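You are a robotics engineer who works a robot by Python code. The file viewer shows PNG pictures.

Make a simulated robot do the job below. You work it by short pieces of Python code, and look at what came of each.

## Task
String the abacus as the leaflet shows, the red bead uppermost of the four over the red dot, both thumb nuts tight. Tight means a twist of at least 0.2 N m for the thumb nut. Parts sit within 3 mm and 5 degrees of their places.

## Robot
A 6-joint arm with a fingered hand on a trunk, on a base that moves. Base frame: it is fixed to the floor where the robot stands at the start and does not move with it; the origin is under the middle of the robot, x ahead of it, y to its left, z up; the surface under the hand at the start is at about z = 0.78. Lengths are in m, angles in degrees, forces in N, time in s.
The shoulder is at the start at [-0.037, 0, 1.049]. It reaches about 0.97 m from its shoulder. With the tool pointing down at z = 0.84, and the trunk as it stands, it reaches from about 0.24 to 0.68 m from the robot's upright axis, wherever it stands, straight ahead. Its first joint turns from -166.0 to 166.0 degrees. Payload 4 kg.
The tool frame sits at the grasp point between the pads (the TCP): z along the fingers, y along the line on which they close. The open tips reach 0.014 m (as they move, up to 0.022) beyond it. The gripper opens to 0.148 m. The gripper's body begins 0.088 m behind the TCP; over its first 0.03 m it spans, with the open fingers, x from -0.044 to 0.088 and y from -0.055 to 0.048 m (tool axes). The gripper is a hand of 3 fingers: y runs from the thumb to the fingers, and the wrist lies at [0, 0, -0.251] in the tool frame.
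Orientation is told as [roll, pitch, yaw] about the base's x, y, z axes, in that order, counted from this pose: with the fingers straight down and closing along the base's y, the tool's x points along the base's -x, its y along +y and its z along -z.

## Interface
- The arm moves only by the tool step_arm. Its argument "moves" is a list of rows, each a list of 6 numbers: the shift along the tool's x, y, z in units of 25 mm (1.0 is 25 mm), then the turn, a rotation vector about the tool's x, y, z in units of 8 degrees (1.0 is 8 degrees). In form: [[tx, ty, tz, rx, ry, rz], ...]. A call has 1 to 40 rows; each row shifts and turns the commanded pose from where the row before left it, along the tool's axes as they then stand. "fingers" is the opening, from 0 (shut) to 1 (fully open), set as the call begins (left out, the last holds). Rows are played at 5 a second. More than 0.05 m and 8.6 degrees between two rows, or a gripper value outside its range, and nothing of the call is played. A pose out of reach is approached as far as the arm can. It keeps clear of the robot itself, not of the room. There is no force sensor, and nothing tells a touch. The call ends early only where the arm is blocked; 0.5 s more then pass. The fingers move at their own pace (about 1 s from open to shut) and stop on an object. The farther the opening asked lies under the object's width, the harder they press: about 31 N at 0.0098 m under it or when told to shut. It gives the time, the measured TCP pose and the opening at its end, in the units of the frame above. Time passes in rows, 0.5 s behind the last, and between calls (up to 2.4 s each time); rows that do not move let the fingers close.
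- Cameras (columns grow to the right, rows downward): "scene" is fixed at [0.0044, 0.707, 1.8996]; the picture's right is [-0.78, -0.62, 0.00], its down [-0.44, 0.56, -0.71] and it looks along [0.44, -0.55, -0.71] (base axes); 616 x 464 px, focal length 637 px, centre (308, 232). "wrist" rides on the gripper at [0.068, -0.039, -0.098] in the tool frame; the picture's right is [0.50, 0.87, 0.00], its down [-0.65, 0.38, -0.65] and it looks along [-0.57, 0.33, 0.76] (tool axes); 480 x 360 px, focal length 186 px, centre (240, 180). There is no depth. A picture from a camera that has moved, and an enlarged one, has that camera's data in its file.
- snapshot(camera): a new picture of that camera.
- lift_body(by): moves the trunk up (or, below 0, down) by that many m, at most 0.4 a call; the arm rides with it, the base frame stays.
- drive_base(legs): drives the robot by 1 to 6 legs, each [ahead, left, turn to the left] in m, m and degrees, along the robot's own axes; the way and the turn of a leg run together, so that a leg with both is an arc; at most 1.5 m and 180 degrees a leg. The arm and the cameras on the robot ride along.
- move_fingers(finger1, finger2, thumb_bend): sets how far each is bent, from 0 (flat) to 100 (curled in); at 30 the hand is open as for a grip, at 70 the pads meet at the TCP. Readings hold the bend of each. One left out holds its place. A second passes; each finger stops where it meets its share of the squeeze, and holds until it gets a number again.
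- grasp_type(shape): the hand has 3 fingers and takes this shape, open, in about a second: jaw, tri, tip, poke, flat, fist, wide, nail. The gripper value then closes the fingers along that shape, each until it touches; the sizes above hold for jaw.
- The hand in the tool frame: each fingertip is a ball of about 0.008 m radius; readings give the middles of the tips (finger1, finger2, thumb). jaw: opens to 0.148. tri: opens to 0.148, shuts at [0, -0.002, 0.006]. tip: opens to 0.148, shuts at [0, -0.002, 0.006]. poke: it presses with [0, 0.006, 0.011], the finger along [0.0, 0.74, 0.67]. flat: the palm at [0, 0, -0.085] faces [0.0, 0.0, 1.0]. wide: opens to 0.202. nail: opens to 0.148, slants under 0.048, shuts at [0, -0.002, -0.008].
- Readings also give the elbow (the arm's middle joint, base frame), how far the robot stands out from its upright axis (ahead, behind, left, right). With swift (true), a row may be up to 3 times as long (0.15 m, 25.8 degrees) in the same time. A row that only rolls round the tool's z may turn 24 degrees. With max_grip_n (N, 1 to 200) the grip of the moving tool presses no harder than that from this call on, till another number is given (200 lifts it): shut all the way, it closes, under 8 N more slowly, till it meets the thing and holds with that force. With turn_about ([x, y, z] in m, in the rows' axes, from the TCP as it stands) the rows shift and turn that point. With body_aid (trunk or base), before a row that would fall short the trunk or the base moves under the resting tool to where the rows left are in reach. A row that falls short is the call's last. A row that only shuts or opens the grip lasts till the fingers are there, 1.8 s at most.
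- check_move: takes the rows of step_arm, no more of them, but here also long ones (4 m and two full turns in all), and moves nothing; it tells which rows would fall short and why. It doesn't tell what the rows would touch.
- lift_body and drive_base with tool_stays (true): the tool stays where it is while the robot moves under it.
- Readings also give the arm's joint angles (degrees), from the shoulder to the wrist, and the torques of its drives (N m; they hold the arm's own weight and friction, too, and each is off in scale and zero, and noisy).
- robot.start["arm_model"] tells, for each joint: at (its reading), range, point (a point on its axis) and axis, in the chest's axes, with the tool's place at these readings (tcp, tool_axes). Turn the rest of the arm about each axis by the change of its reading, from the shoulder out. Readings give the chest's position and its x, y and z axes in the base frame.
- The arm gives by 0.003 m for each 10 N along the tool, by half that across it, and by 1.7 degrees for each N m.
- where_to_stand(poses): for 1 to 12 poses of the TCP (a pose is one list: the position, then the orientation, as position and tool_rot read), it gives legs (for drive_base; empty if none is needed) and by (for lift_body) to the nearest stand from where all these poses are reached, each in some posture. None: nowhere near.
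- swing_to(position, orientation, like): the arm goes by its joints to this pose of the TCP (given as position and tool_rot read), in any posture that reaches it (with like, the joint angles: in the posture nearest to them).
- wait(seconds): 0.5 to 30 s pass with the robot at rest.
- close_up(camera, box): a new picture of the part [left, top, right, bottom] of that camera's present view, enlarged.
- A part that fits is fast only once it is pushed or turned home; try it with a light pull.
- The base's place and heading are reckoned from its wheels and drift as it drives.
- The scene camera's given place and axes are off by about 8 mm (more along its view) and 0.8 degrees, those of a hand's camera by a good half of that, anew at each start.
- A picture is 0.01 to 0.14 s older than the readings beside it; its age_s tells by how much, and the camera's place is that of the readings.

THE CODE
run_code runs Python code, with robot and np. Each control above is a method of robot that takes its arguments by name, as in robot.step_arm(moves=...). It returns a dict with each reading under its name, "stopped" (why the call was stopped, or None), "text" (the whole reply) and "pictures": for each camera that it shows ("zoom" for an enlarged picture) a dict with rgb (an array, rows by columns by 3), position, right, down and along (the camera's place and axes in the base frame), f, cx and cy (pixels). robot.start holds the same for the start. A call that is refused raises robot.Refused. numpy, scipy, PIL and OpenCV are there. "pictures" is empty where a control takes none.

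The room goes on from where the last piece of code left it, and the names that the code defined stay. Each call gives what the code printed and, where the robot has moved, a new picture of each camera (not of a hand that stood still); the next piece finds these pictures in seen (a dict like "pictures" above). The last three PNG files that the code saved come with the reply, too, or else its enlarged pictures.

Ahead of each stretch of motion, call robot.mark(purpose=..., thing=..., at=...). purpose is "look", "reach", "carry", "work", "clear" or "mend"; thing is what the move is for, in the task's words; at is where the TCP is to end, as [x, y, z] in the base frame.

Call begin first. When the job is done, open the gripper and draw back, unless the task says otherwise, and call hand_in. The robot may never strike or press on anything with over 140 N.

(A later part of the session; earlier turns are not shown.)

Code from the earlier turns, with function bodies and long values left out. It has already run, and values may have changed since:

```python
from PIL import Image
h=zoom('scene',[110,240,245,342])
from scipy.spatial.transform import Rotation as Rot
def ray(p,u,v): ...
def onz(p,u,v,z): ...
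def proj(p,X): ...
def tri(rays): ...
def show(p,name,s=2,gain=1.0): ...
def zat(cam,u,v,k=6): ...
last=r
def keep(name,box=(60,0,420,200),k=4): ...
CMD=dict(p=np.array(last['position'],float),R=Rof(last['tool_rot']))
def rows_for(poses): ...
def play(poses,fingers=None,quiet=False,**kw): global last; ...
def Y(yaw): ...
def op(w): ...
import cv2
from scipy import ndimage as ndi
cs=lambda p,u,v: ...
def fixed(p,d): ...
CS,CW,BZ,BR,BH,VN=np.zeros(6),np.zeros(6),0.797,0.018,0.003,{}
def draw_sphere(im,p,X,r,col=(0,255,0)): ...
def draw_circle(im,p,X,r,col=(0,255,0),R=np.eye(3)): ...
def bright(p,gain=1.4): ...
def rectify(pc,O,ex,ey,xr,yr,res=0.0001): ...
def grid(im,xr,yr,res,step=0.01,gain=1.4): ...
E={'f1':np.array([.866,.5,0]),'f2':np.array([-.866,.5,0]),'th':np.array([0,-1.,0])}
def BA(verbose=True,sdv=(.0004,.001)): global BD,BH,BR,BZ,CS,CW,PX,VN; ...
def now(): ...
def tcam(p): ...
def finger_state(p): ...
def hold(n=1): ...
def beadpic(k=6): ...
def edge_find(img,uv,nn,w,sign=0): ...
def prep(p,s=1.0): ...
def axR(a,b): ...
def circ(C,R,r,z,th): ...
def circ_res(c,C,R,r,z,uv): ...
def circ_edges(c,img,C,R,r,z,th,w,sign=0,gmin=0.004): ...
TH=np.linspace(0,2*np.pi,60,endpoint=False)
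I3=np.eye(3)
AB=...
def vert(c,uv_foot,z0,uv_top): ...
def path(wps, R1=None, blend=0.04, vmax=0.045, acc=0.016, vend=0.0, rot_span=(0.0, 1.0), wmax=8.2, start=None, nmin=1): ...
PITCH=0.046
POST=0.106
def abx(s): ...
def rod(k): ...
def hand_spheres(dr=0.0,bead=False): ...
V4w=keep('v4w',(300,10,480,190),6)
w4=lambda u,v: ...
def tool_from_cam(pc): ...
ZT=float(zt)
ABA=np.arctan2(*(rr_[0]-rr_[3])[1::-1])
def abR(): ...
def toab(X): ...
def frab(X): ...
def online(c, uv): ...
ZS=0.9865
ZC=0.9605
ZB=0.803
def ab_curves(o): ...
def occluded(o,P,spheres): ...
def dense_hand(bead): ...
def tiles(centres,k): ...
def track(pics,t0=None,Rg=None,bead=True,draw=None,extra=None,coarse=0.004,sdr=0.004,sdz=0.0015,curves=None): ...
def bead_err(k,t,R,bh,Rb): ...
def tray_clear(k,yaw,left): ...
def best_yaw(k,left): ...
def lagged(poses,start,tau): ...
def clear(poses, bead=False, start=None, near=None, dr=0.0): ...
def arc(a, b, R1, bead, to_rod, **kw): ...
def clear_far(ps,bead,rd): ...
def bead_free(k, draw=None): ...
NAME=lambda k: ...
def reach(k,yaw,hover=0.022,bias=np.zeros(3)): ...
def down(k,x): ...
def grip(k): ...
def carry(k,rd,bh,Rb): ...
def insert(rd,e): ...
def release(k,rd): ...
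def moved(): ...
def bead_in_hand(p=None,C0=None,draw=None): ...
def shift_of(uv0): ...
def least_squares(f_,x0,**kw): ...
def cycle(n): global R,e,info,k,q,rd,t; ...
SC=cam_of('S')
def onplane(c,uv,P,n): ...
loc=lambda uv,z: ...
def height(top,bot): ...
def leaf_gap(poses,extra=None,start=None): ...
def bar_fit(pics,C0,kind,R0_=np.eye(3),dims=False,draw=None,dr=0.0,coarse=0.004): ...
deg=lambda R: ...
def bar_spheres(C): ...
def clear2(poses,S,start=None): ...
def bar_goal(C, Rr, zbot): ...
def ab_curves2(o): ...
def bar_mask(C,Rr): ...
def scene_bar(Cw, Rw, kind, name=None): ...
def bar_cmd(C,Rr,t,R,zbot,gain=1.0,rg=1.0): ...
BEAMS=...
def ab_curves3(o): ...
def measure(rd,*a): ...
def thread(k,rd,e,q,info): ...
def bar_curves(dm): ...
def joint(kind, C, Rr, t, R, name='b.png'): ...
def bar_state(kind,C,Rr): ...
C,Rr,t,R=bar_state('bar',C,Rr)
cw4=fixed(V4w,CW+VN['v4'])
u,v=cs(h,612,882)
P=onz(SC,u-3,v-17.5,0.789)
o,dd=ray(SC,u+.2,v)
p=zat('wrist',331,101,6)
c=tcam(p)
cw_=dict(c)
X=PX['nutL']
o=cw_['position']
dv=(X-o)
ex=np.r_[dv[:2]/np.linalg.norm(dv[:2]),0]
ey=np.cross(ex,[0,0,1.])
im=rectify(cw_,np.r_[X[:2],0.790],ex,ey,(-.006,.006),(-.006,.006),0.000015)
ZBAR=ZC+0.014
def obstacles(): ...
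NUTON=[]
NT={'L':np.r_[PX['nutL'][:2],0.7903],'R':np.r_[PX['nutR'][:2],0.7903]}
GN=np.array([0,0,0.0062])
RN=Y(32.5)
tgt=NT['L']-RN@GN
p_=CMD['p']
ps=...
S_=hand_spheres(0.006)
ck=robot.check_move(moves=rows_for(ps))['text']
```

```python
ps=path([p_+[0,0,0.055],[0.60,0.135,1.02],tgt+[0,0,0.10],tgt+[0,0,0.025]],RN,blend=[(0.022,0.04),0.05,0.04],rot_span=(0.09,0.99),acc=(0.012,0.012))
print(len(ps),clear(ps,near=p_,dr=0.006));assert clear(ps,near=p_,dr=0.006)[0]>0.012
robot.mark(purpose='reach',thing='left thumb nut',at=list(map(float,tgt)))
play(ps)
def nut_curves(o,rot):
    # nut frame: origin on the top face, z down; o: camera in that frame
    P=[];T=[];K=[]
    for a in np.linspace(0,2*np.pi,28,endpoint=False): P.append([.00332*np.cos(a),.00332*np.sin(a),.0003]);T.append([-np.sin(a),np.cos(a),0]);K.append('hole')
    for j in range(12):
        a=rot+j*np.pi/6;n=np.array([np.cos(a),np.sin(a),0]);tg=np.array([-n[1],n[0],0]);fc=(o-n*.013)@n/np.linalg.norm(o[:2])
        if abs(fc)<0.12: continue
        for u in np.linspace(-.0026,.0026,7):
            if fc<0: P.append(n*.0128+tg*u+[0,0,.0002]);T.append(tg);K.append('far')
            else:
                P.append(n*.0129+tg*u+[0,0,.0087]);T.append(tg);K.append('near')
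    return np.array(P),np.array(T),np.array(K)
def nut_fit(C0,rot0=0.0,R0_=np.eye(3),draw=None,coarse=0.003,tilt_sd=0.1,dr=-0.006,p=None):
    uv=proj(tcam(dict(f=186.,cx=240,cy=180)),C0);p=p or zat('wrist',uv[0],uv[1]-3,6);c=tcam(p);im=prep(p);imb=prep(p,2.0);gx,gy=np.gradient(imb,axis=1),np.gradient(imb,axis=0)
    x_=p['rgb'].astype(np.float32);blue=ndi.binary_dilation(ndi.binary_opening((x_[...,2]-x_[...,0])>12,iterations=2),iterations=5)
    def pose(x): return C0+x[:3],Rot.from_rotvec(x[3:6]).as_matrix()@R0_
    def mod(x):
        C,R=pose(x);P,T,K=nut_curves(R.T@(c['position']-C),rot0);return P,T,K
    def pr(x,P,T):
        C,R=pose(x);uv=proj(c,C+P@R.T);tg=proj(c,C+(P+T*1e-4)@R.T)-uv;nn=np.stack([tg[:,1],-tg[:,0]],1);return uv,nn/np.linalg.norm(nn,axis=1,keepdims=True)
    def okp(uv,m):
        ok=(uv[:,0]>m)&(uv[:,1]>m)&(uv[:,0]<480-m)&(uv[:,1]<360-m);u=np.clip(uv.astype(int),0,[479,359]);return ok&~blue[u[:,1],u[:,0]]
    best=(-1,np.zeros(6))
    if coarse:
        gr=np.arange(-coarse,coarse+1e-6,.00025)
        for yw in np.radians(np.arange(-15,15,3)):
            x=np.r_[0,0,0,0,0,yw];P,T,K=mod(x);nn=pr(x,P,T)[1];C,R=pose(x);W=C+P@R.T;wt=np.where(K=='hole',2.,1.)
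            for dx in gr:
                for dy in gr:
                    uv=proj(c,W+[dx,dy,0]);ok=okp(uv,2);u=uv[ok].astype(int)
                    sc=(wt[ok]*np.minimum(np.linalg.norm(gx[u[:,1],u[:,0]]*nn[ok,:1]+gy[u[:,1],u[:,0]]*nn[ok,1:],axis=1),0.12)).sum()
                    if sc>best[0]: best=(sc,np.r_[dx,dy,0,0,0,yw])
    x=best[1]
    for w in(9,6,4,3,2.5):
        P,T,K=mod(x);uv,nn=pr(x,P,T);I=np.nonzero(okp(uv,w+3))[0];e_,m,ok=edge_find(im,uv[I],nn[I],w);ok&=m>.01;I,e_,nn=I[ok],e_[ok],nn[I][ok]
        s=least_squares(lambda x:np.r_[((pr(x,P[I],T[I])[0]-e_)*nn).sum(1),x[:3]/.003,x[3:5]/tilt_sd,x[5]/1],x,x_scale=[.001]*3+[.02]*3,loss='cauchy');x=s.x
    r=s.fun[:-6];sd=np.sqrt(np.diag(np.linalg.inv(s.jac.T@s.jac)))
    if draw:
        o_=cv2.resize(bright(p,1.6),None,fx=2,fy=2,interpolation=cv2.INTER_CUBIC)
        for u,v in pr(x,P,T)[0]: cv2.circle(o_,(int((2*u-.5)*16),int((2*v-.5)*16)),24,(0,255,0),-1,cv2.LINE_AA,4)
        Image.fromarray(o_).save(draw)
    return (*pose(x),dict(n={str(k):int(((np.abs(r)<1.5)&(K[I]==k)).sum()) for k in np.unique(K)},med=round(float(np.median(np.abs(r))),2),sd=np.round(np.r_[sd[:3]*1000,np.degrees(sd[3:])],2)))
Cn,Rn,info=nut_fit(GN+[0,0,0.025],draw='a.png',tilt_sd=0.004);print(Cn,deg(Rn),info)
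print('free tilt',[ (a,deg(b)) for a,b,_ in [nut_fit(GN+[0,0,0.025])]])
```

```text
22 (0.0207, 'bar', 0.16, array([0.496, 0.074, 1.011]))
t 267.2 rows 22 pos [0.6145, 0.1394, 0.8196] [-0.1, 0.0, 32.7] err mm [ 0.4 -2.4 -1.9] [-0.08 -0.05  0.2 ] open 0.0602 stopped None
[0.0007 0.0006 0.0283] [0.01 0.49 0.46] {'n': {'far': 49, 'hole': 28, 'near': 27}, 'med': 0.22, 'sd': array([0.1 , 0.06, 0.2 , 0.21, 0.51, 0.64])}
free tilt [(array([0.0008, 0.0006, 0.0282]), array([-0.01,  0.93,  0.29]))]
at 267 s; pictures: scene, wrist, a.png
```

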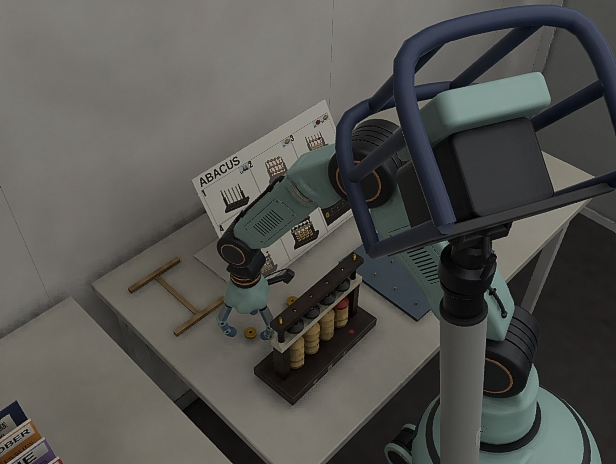

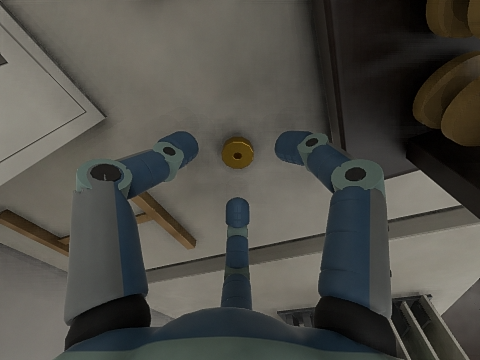

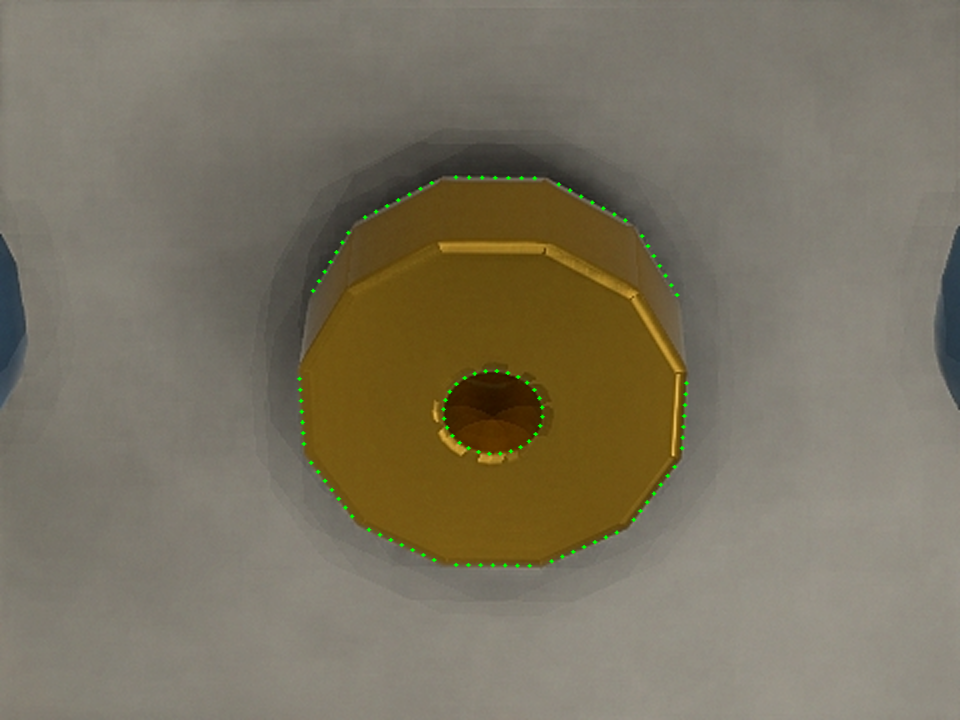

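```python
def nut_curves(o,rot):
    P=[];T=[];K=[]
    for a in np.linspace(0,2*np.pi,28,endpoint=False): P.append([ND[0]*np.cos(a),ND[0]*np.sin(a),ND[1]]);T.append([-np.sin(a),np.cos(a),0]);K.append('hole')
    for j in range(12):
        a=rot+j*np.pi/6;n=np.array([np.cos(a),np.sin(a),0]);tg=np.array([-n[1],n[0],0]);fc=(o-n*.013)@n/np.linalg.norm(o[:2])
        if abs(fc)<0.12: continue
        for u in np.linspace(-.0026,.0026,7):
            P.append(n*ND[2]+tg*u+[0,0,ND[3] if fc<0 else ND[4]]);T.append(tg);K.append('far' if fc<0 else 'near')
    return np.array(P),np.array(T),np.array(K)
ND=[.00335,.0004,.013,.0005,.0085]
pn=zat('wrist',238,150,6)
for ts in(0.004,0.1):
    Cn,Rn,info=nut_fit(GN+[0,0,0.025],draw='a.png',tilt_sd=ts,p=pn);print(Cn,deg(Rn),info)
print('tool z from the nut',0.7903+Cn[2],'cmd',CMD['p'][2],'picture pose',now()[0])
# the hand's own height from the scene view: thumb and finger pins, seen by both cameras
ps_=fixed(zat('scene',246,315,6),CS);im=bright(ps_,1.5);tn=NT['L']-RN@Cn
for k_,e_ in E.items():
    draw_sphere(im,ps_,tn+RN@(e_*0.0395+[0,0,0.009]),0.0094)
draw_circle(im,ps_,NT['L'],0.013)
Image.fromarray(im).resize((1232,928),Image.LANCZOS).save('b.png')
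```

```text
[-0.0004  0.0012  0.03  ] [0.02 0.05 0.53] {'n': {'far': 49, 'hole': 28, 'near': 14}, 'med': 0.21, 'sd': array([0.14, 0.08, 0.23, 0.21, 0.21, 0.7 ])}
[-0.0002  0.0011  0.0297] [0.07 0.28 0.58] {'n': {'far': 49, 'hole': 28, 'near': 17}, 'med': 0.32, 'sd': array([0.16, 0.1 , 0.27, 0.47, 0.45, 0.78])}
tool z from the nut 0.8199755596181674 cmd 0.8215 picture pose [0.6161 0.1412 0.8217]
at 267 s; pictures: a.png, b.png
```

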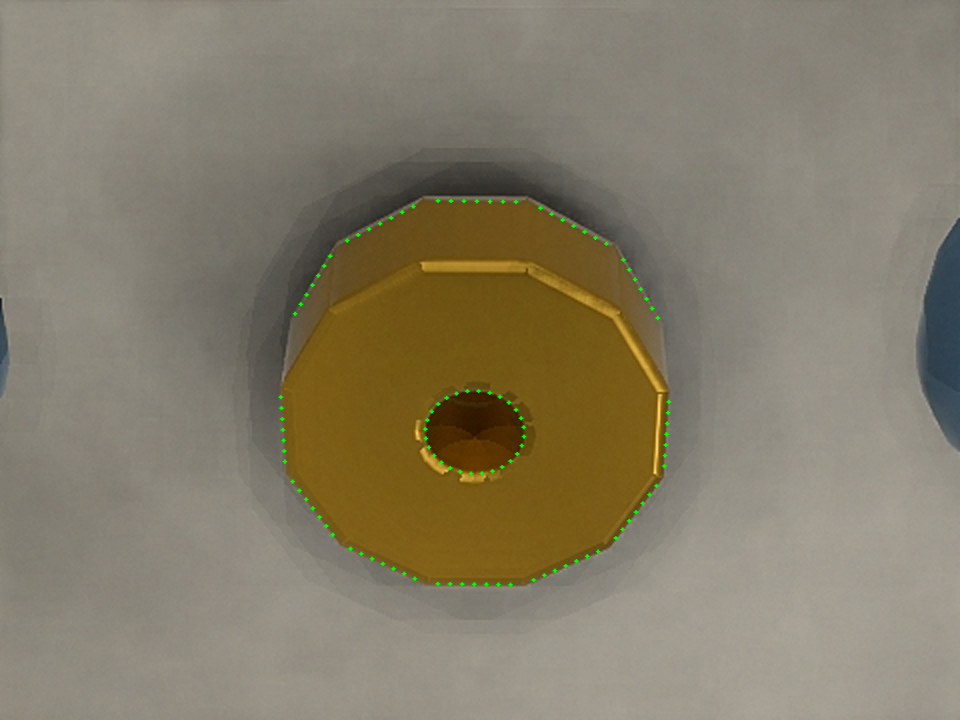

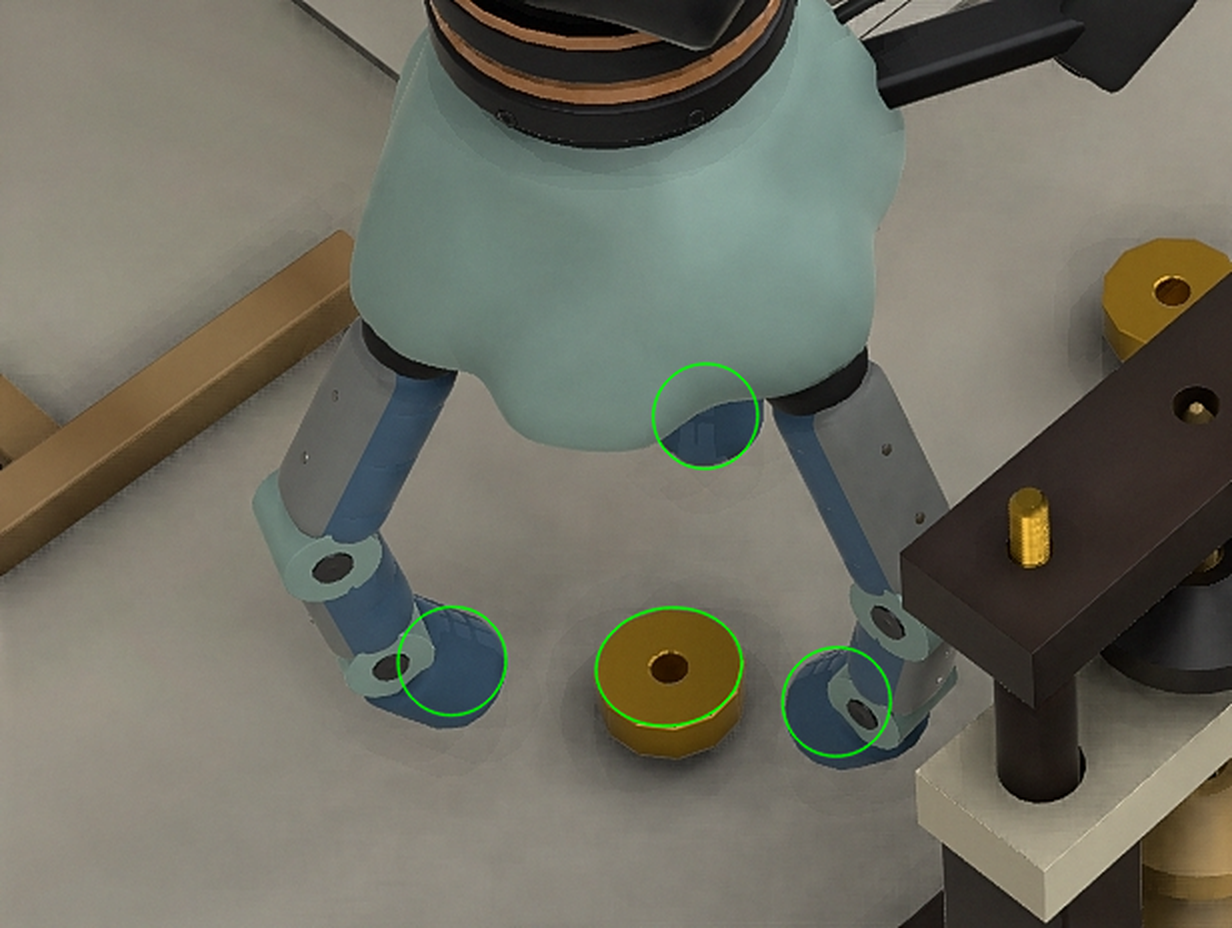

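```python
Cn=np.array([-0.0004,0.0012,0.0301])
play(path([CMD['p']+CMD['R']@(Cn-GN)],acc=0.006),fingers=op(0.037));print(last['bend'],last['fingertips'],last['joint torques'])
Cn,Rn,info=nut_fit(GN,draw='a.png',tilt_sd=0.004);print(Cn,deg(Rn),info)
Image.fromarray(bright(zat('scene',246,322,6),1.5)).resize((1232,928),Image.LANCZOS).save('b.png')
```

```text
t 268.4 rows 4 pos [0.6137, 0.1431, 0.7971] [-0.1, 0.0, 32.6] err mm [-0.   0.  -0.5] [-0.08 -0.05  0.1 ] open 0.037 stopped None
[65.0, 65.0, 60.0] [[0.0157, 0.009, 0.0029], [-0.0171, 0.0095, 0.0035], [-0.0005, -0.023, 0.004]] [-1.13, -18.58, -0.22, -3.96, -0.09, -0.12, -0.01]
[ 0.0011 -0.0021  0.0045] [ 0.   -0.12  3.13] {'n': {'far': 33, 'hole': 17, 'near': 24}, 'med': 0.58, 'sd': array([0.12, 0.07, 0.2 , 0.22, 0.33, 0.83])}
at 268 s; pictures: scene, wrist, a.png, b.png
```

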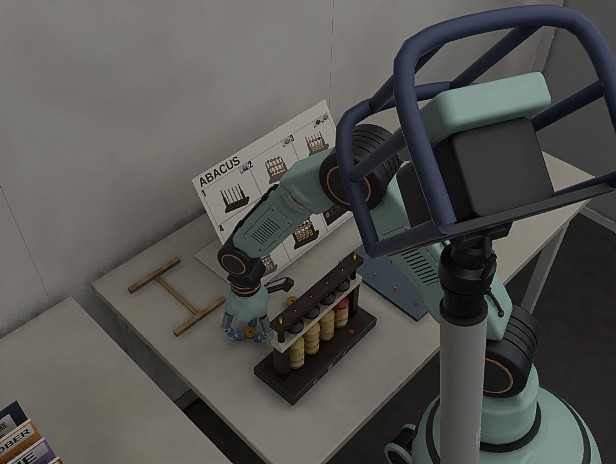

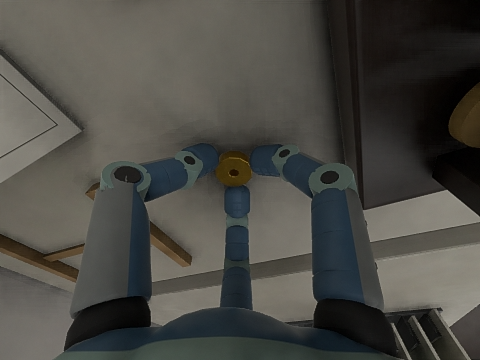

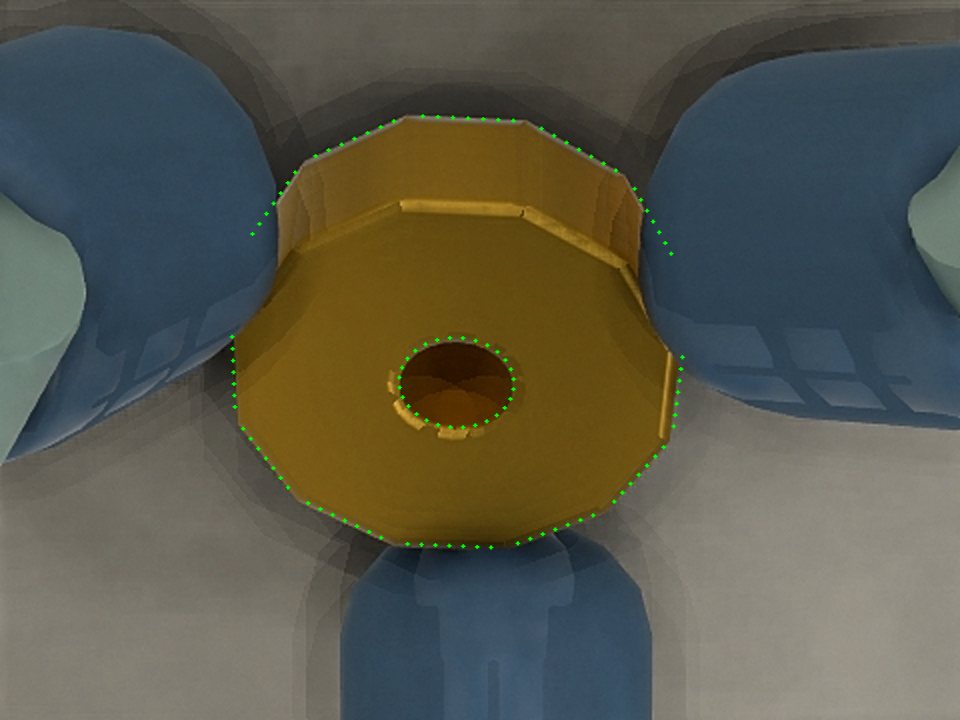

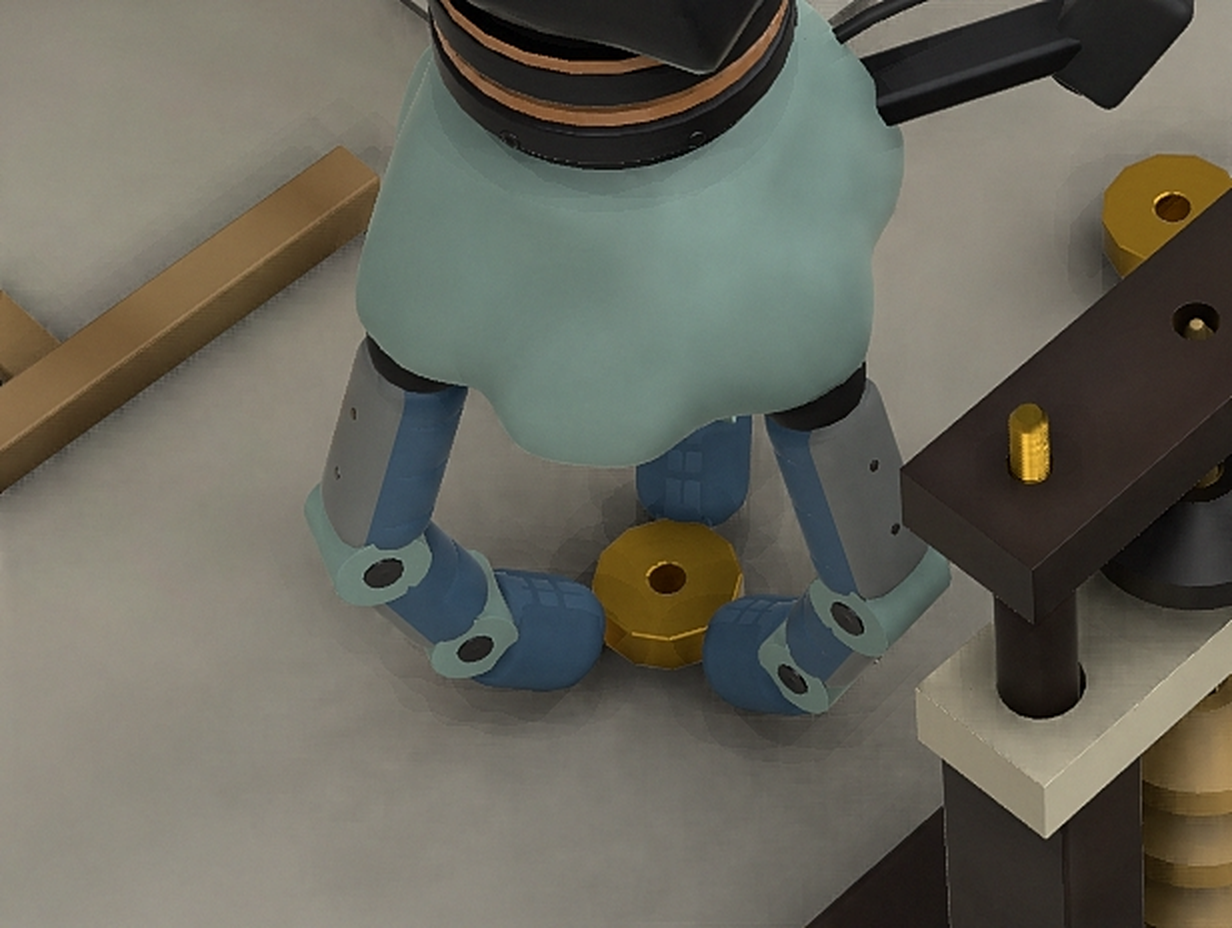

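```python
play(hold(),fingers=0,max_grip_n=10);print(last['bend'],last['fingertips'],last['joint torques'])
Cn,Rn,info=nut_fit(Cn,draw='a.png');print(Cn,deg(Rn),info)
Image.fromarray(bright(zat('scene',246,322,6),1.5)).resize((1232,928),Image.LANCZOS).save('b.png')
```

```text
t 269.6 rows 1 pos [0.6136, 0.1431, 0.7975] [-0.1, 0.0, 32.6] err mm [-0.1  0.  -0.1] [-0.08 -0.05  0.1 ] open 0.0214 stopped None
[65.0, 64.0, 64.0] [[0.015, 0.0093, 0.006], [-0.0164, 0.0084, 0.0061], [0.0002, -0.0207, 0.006]] [-1.37, -18.09, -0.2, -4.12, -0.01, -0.2, 0.01]
[ 0.0016 -0.0014  0.0044] [1.32 2.26 3.13] {'n': {'far': 24, 'hole': 28, 'near': 20}, 'med': 0.4, 'sd': array([0.16, 0.09, 0.26, 0.5 , 0.51, 0.98])}
at 270 s; pictures: scene, wrist, a.png, b.png
```

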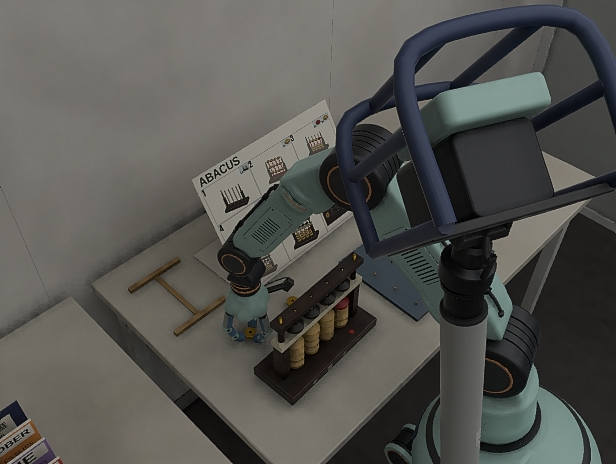

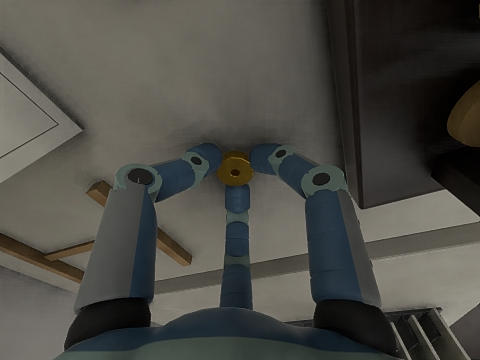

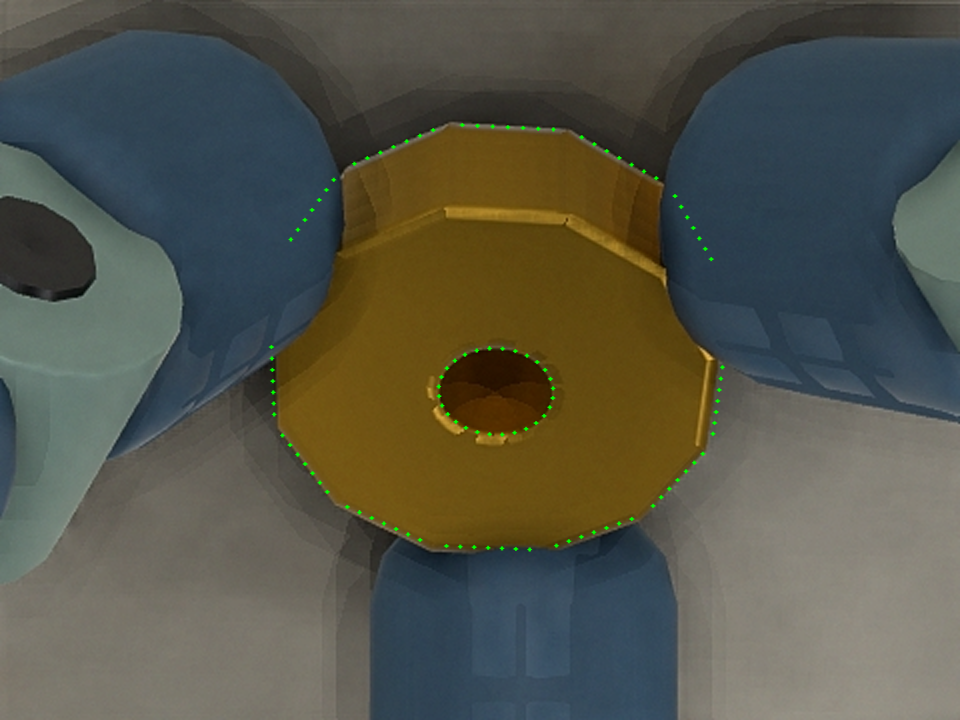

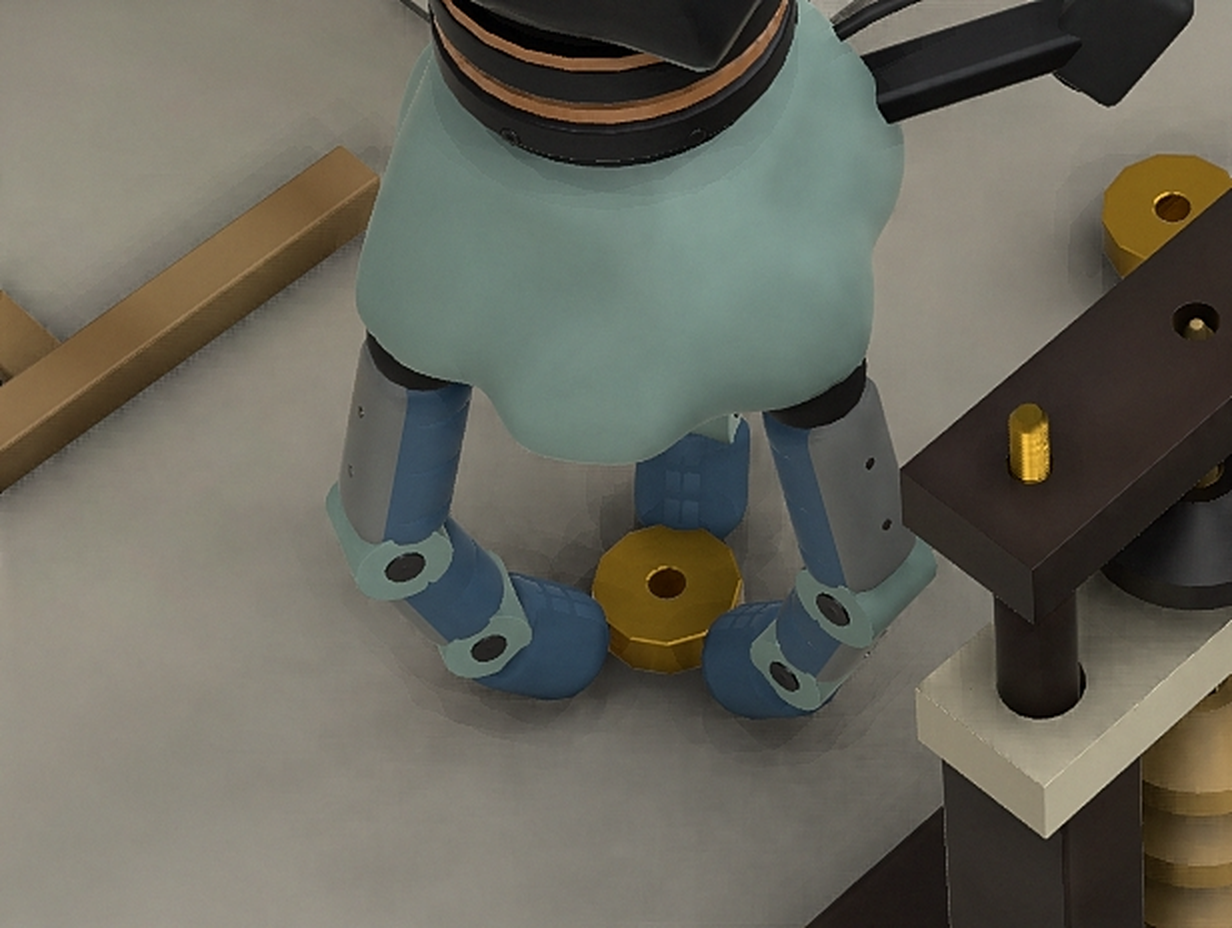

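```python
STUD={'L':np.r_[abx(POST),ZS],'R':np.r_[abx(-POST),ZS]}
RS=Y(50);Ch=np.array([0.001,-0.001,0.0052]);hv=STUD['L']+[0,0,0.013+0.005]-RS@Ch-[-0.0009,0.0007,0];p_=CMD['p']
ps=path([p_+[0,0,0.10],[0.585,0.155,1.035],hv+[0.012,-0.003,0.024],hv],RS,blend=[0.05,0.06,0.03],rot_span=(0.1,0.9),acc=(0.008,0.008))
S_=np.vstack([hand_spheres(-0.008),[[0,0,.010,.0138]]]);print(len(ps),clear2(ps[:-3],S_),leaf_gap(ps));ck=robot.check_move(moves=rows_for(ps))['text'];print(ck.split('\n')[0])
assert ck.startswith('every') and clear2(ps[:-3],S_)[0]>0.008
robot.mark(purpose='carry',thing='thumb nut onto the left stud',at=list(map(float,hv-[0,0,0.006])))
play(ps);print(last['bend'],last['joint angles'],last['joint torques'])
Cn,Rn,info=nut_fit(Ch,draw='c.png');print(Cn,deg(Rn),info)
p=keep('v7',(150,0,330,240),5);show(p,'a.png',1,1.5)
Image.fromarray(bright(zat('scene',280,310,6),1.5)).resize((1232,928),Image.LANCZOS).save('b.png')
```

```text
14 (0.023, 'base', 0.16, array([0.614, 0.143, 0.798])) (0.0488, 16, array([0.614, 0.143, 0.798]))
every row is in reach
t 272.8 rows 14 pos [0.4893, 0.1846, 1.007] [-0.3, 0.2, 50.1] err mm [ 2.2  0.2 -2.7] [-0.35 -0.1   0.1 ] open 0.0229 stopped None
[65.0, 65.0, 63.0] [-26.0, -5.4, 0.0, 119.9, -5.8, 56.4, -111.1] [-0.73, -9.47, -0.31, -5.95, 0.07, -0.14, -0.05]
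[ 0.0016 -0.002   0.0035] [0.06 1.81 3.95] {'n': {'far': 19, 'hole': 27, 'near': 16}, 'med': 0.47, 'sd': array([0.21, 0.12, 0.36, 0.71, 1.14, 1.08])}
at 273 s; pictures: scene, wrist, c.png, a.png, b.png
```

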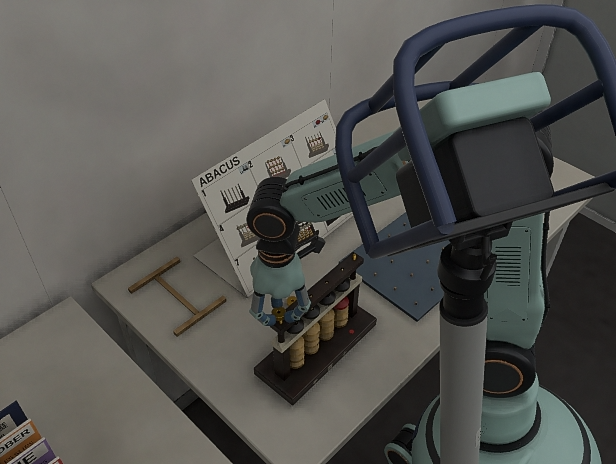

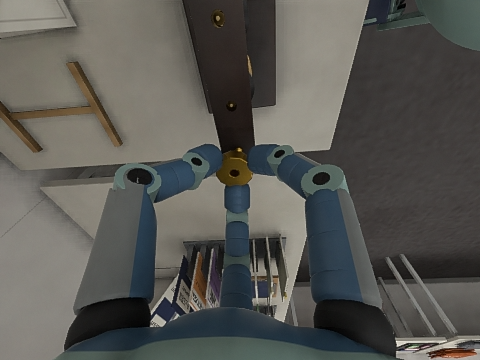

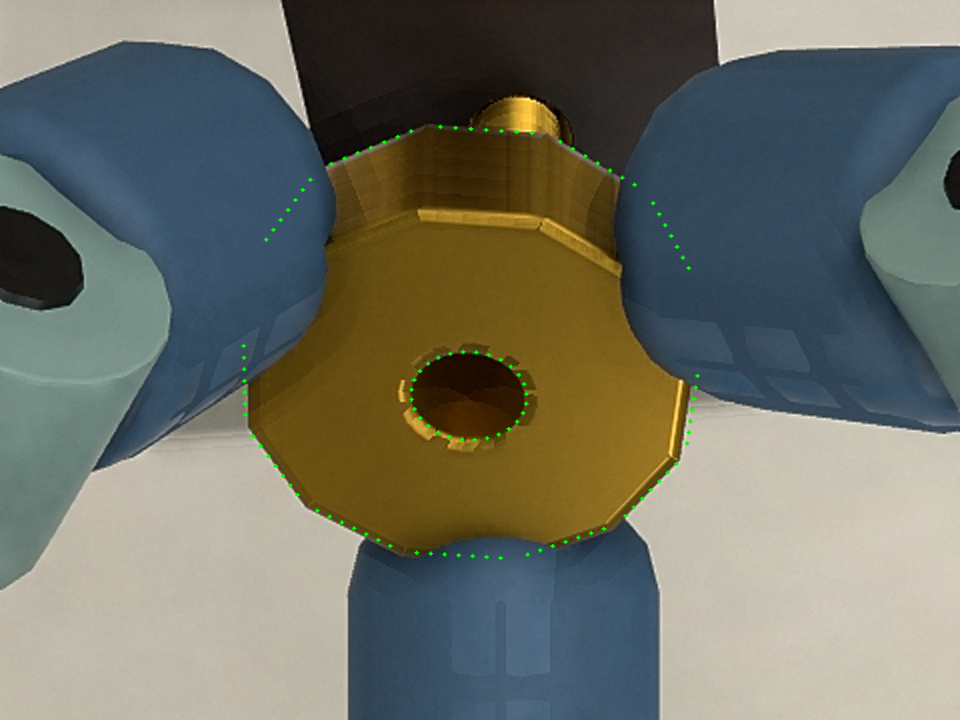

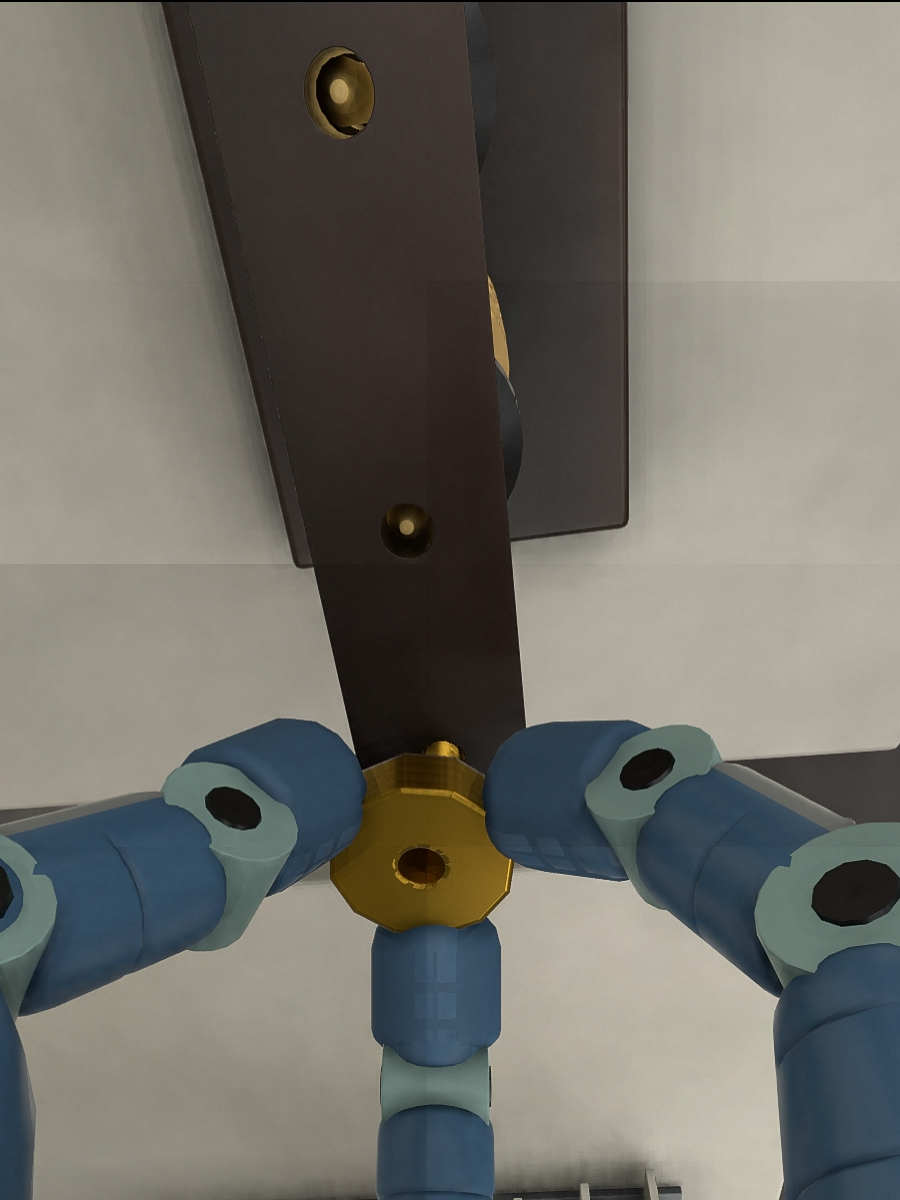

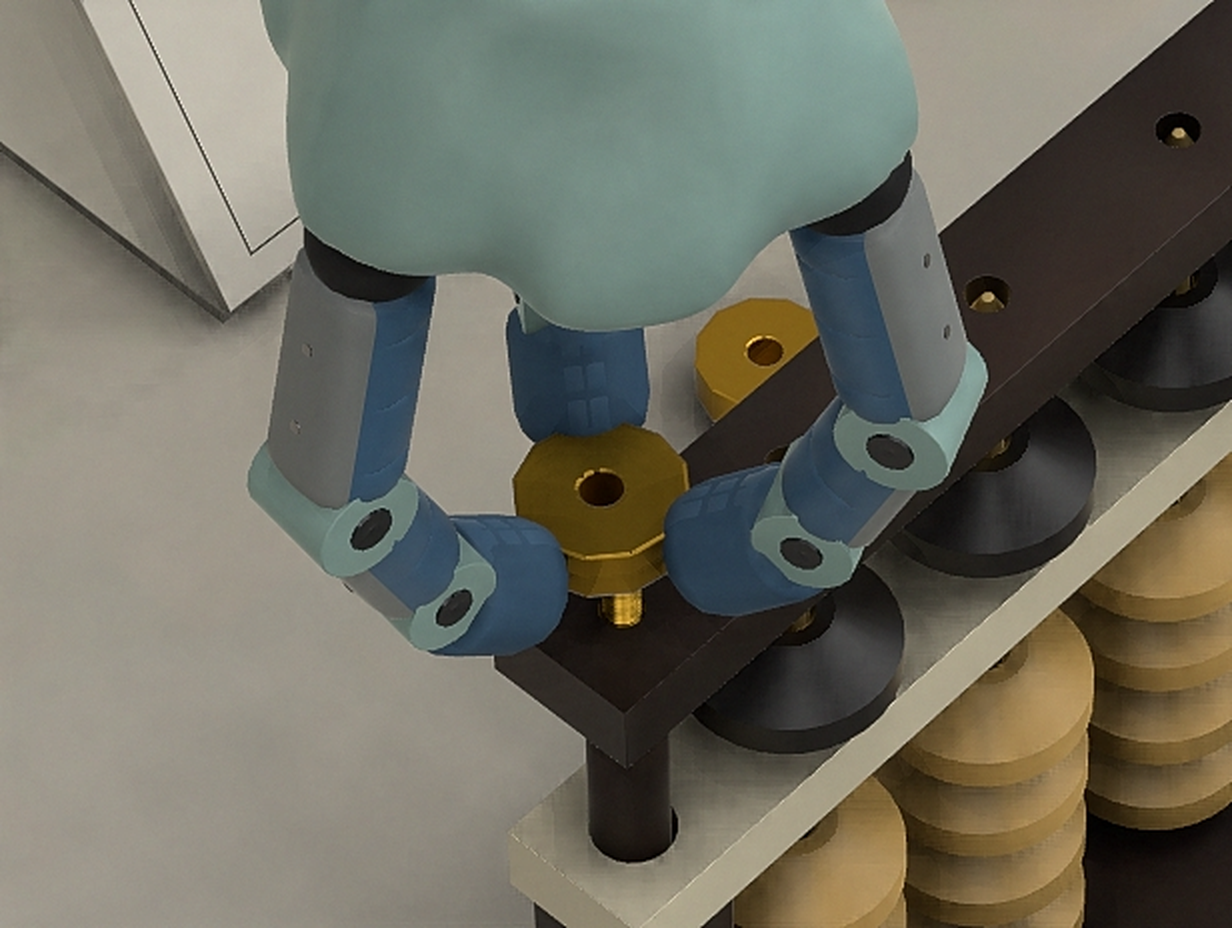

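```python
BARS=np.array([[q_,s_,ZC+.007+z_,.0058] for q_ in(-.01,0,.01) for s_ in np.linspace(-.118,.118,48) for z_ in(-.003,.003)])
def ab_curves4(o):
    P=[];T=[];K=[]
    for k_ in(1,2,3,4):
        c=np.array([0,(2.5-k_)*PITCH,ZT])
        if (o[2]-ZT)/np.linalg.norm(o[:2]-c[:2])>0.6:
            for a in np.linspace(0,2*np.pi,14,endpoint=False): P.append(c+.001*np.array([np.cos(a),np.sin(a),0]));T.append([-np.sin(a),np.cos(a),0]);K.append('tip%d'%k_)
    n0=len(P)
    for q_,sg in((-.05474,-1),(.05424,1)):
        if o[0]*sg<0.054:
            for s_ in np.linspace(-.128,.128,40): P.append([q_,s_,.802]);T.append([0,1,0]);K.append('base')
    for s_ in(-.1345,.1345):
        if o[1]*np.sign(s_)<0.134:
            for q_ in np.linspace(-.05,.05,16): P.append([q_,s_,.802]);T.append([1,0,0]);K.append('end')
    P,T,K=np.array(P),np.array(T,float),np.array(K);ok=~occluded(o,P,np.vstack([BARS,BEAMS]));ok[:n0]=True
    return P[ok],T[ok],K[ok]
def wcam(p,t,R):
    c=tcam(p);q=dict(c);q.update(position=t+R@c['position'],right=R@c['right'],down=R@c['down'],along=R@c['along']);return q
def nut_fit2(cams,C0,R0_,draw=None,tilt_sd=0.1,ws=(7,5,3,2.5)):
    # cams: pictures with world poses; nut frame z down
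    D=[]
    for c in cams:
        x_=c['rgb'].astype(np.float32);D.append((c,prep(c,0.9),ndi.binary_dilation(ndi.binary_opening((x_[...,2]-x_[...,0])>12,iterations=2),iterations=4)))
    pose=lambda x:(C0+x[:3],Rot.from_rotvec(x[3:]).as_matrix()@R0_)
    def pr(c,x,P,T):
        C,R=pose(x);uv=proj(c,C+P@R.T);tg=proj(c,C+(P+T*1e-4)@R.T)-uv;nn=np.stack([tg[:,1],-tg[:,0]],1);return uv,nn/np.linalg.norm(nn,axis=1,keepdims=True)
    x=np.zeros(6)
    for w in ws:
        obs=[]
        for c,im,bl in D:
            C,R=pose(x);P,T,K=nut_curves(R.T@(c['position']-C),0);ppm=c['f']/np.linalg.norm(C-c['position'])/1000;uv,nn=pr(c,x,P,T);H,W=bl.shape;u=np.clip(uv.astype(int),0,[W-1,H-1])
            I=np.nonzero((uv[:,0]>12)&(uv[:,1]>12)&(uv[:,0]<W-12)&(uv[:,1]<H-12)&~bl[u[:,1],u[:,0]])[0]
            e_,m,ok=edge_find(im,uv[I],nn[I],max(2,w*ppm/8));ok&=m>.01;I=I[ok];obs.append((c,P[I],T[I],e_[ok],nn[I],np.where(K[I]=='hole',0.06,0.15)*ppm))
        s=least_squares(lambda x:np.concatenate([((pr(c,x,P,T)[0]-e_)*nn).sum(1)/sd for c,P,T,e_,nn,sd in obs]+[x[:3]/.003,x[3:5]/tilt_sd,x[5:]/.3]),x,x_scale=[.001]*3+[.02]*3,loss='soft_l1');x=s.x
    if draw:
        out=[]
        for c,P,T,*_ in obs:
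            uv=pr(c,x,P,T)[0];ce=proj(c,pose(x)[0]);sc=560/(c['f']/np.linalg.norm(C0-c['position'])*0.04);M=np.array([[sc,0,300-sc*(ce[0]-.5)],[0,sc,300-sc*(ce[1]-.5)]])
            o_=cv2.warpAffine(bright(c,1.6),M,(600,600),flags=cv2.INTER_CUBIC)
            for u,v in (uv-ce)*sc+300: cv2.circle(o_,(int(u*16),int(v*16)),22,(0,255,0),-1,cv2.LINE_AA,4)
            out.append(o_)
        Image.fromarray(np.hstack(out)).save(draw)
    return (*pose(x),round(float(np.median(np.abs(s.fun))),2),np.round(np.degrees(np.sqrt(np.diag(np.linalg.inv(s.jac.T@s.jac)))[3:5]),2))
def hole_ray(c,X,span=0.006):
    # the bore's dark mouth near X, as a ray
    img=prep(c,1.0);gm=np.minimum(np.sqrt((np.gradient(img,axis=0)**2+np.gradient(img,axis=1)**2).sum(2)),0.25);L=img.mean(2);H,W=L.shape
    ring=circ(np.zeros(3),I3,ND[0],0,TH[::2]);gr=np.arange(-span,span,.0002)
    def at(im,P): u=np.clip(proj(c,P).astype(int),0,[W-1,H-1]);return im[u[:,1],u[:,0]].mean()
    sc=lambda Y_:at(gm,Y_+ring)*3+at(L,Y_+ring*1.7)-at(L,Y_+ring*.7)
    Y_=max((X+c['right']*a+c['down']*b for a in gr for b in gr),key=sc);d=Y_-c['position'];return c['position'],d/np.linalg.norm(d)
def stud_state(side,Cn,Rn,tiles_=[(230,45),(240,120)]):
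    t,R,info=track(tiles(tiles_,4),bead=True,curves=ab_curves4,sdr=0.003,draw='a.png')
    X=t+R@Cn;uv=proj(tcam(dict(f=186.,cx=240,cy=180)),Cn);cw_=wcam(zat('wrist',uv[0],uv[1]-3,6),t,R)
    uv=proj(SC,X)/6+80;cs2=fixed(zat('scene',uv[0],uv[1],6),CS)
    X,gap=tri([hole_ray(cw_,X,.003),hole_ray(cs2,X,.005)])
    Cw,Rw,med,sd=nut_fit2([cw_,cs2],X+[0,0,.0004],R@Rn,draw='b.png')
    bot=Cw+Rw[:,2]*0.013;e=bot-STUD[side];tilt=np.degrees(np.cross([0,0,-1.],Rw[:,2]))[:2]
    print('tool-cmd',np.round((t-CMD['p'])*1000,1),deg(R@CMD['R'].T),info);print('ray gap',np.round(gap[0]*1000,2),'fit',med,sd,'nut in hand',np.round(R.T@(Cw-t)*1000,1),deg(R.T@Rw),'| top-stud',np.round((Cw-STUD[side])*1000,2),'bottom-stud',np.round(e*1000,2),'tilt',np.round(tilt,1))
    return t,R,Cw,Rw
t,R,Cw,Rw=stud_state('L',Ch,Rot.from_euler('z',4,degrees=True).as_matrix())
```

```text
tool-cmd [ 0.9  0.6 -1.7] [-0.23 -0.02  0.15] {'n': {'base': 44, 'end': 5, 'tip1': 14, 'tip2': 14}, 'med': 0.19, 'sd': array([0.11, 0.06, 0.2 ])}
ray gap 0.1 fit 0.67 [0.36 0.4 ] nut in hand [-0.2 -1.2  5.9] [-2.03  0.58  3.51] | top-stud [ 2.76  0.74 15.6 ] bottom-stud [2.33 0.89 2.61] tilt [0.7 1.9]
at 273 s; pictures: a.png, b.png
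```

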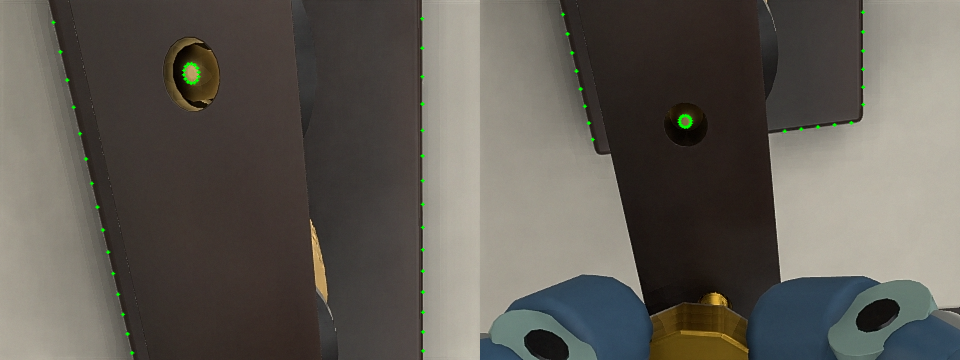

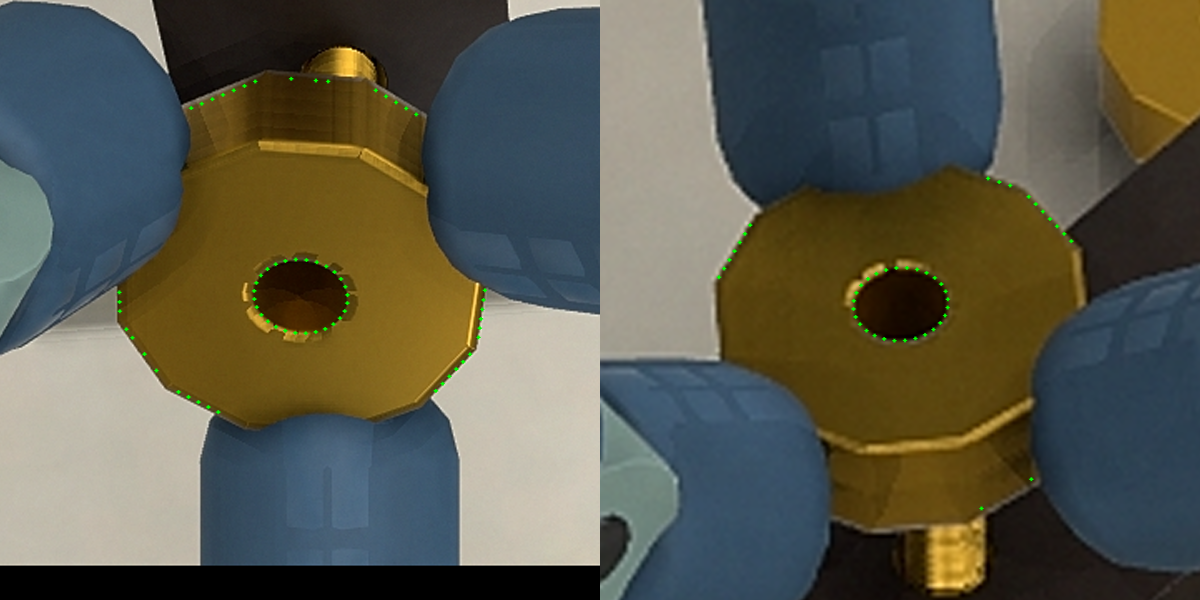

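```python
e=(Cw+Rw[:,2]*0.011-STUD['L']);xy=CMD['p'][:2]-e[:2]*0.92;z0=CMD['p'][2]
play([(np.r_[(xy+CMD['p'][:2])/2,z0],RS),(np.r_[xy,z0-0.0005],RS),(np.r_[xy,z0-0.002],RS),(np.r_[xy,z0-0.0035],RS),(np.r_[xy,z0-0.0046],RS)]);print(last['joint torques'],last['bend'])
t,R,Cw,Rw=stud_state('L',R.T@(Cw-t),R.T@Rw)
```

```text
t 274.2 rows 5 pos [0.4848, 0.1834, 1.0032] [-0.3, 0.1, 50.1] err mm [-0.1 -0.2 -1.9] [-0.27 -0.17  0.1 ] open 0.0229 stopped None
[-0.56, -8.88, -0.14, -4.96, -0.13, 0.36, -0.03] [66.0, 65.0, 63.0]
tool-cmd [-0.2  0.1 -2.1] [-0.12 -0.03  0.13] {'n': {'base': 20, 'end': 6, 'tip1': 14, 'tip2': 14}, 'med': 0.13, 'sd': array([0.12, 0.05, 0.21])}
ray gap 0.14 fit 0.72 [0.37 0.42] nut in hand [-0.2 -1.3  5.7] [-1.92  0.01  3.72] | top-stud [-0.5  -0.66 10.9 ] bottom-stud [-0.82 -0.4  -2.1 ] tilt [1.2 1.4]
at 274 s; pictures: scene, wrist, a.png, b.png
```

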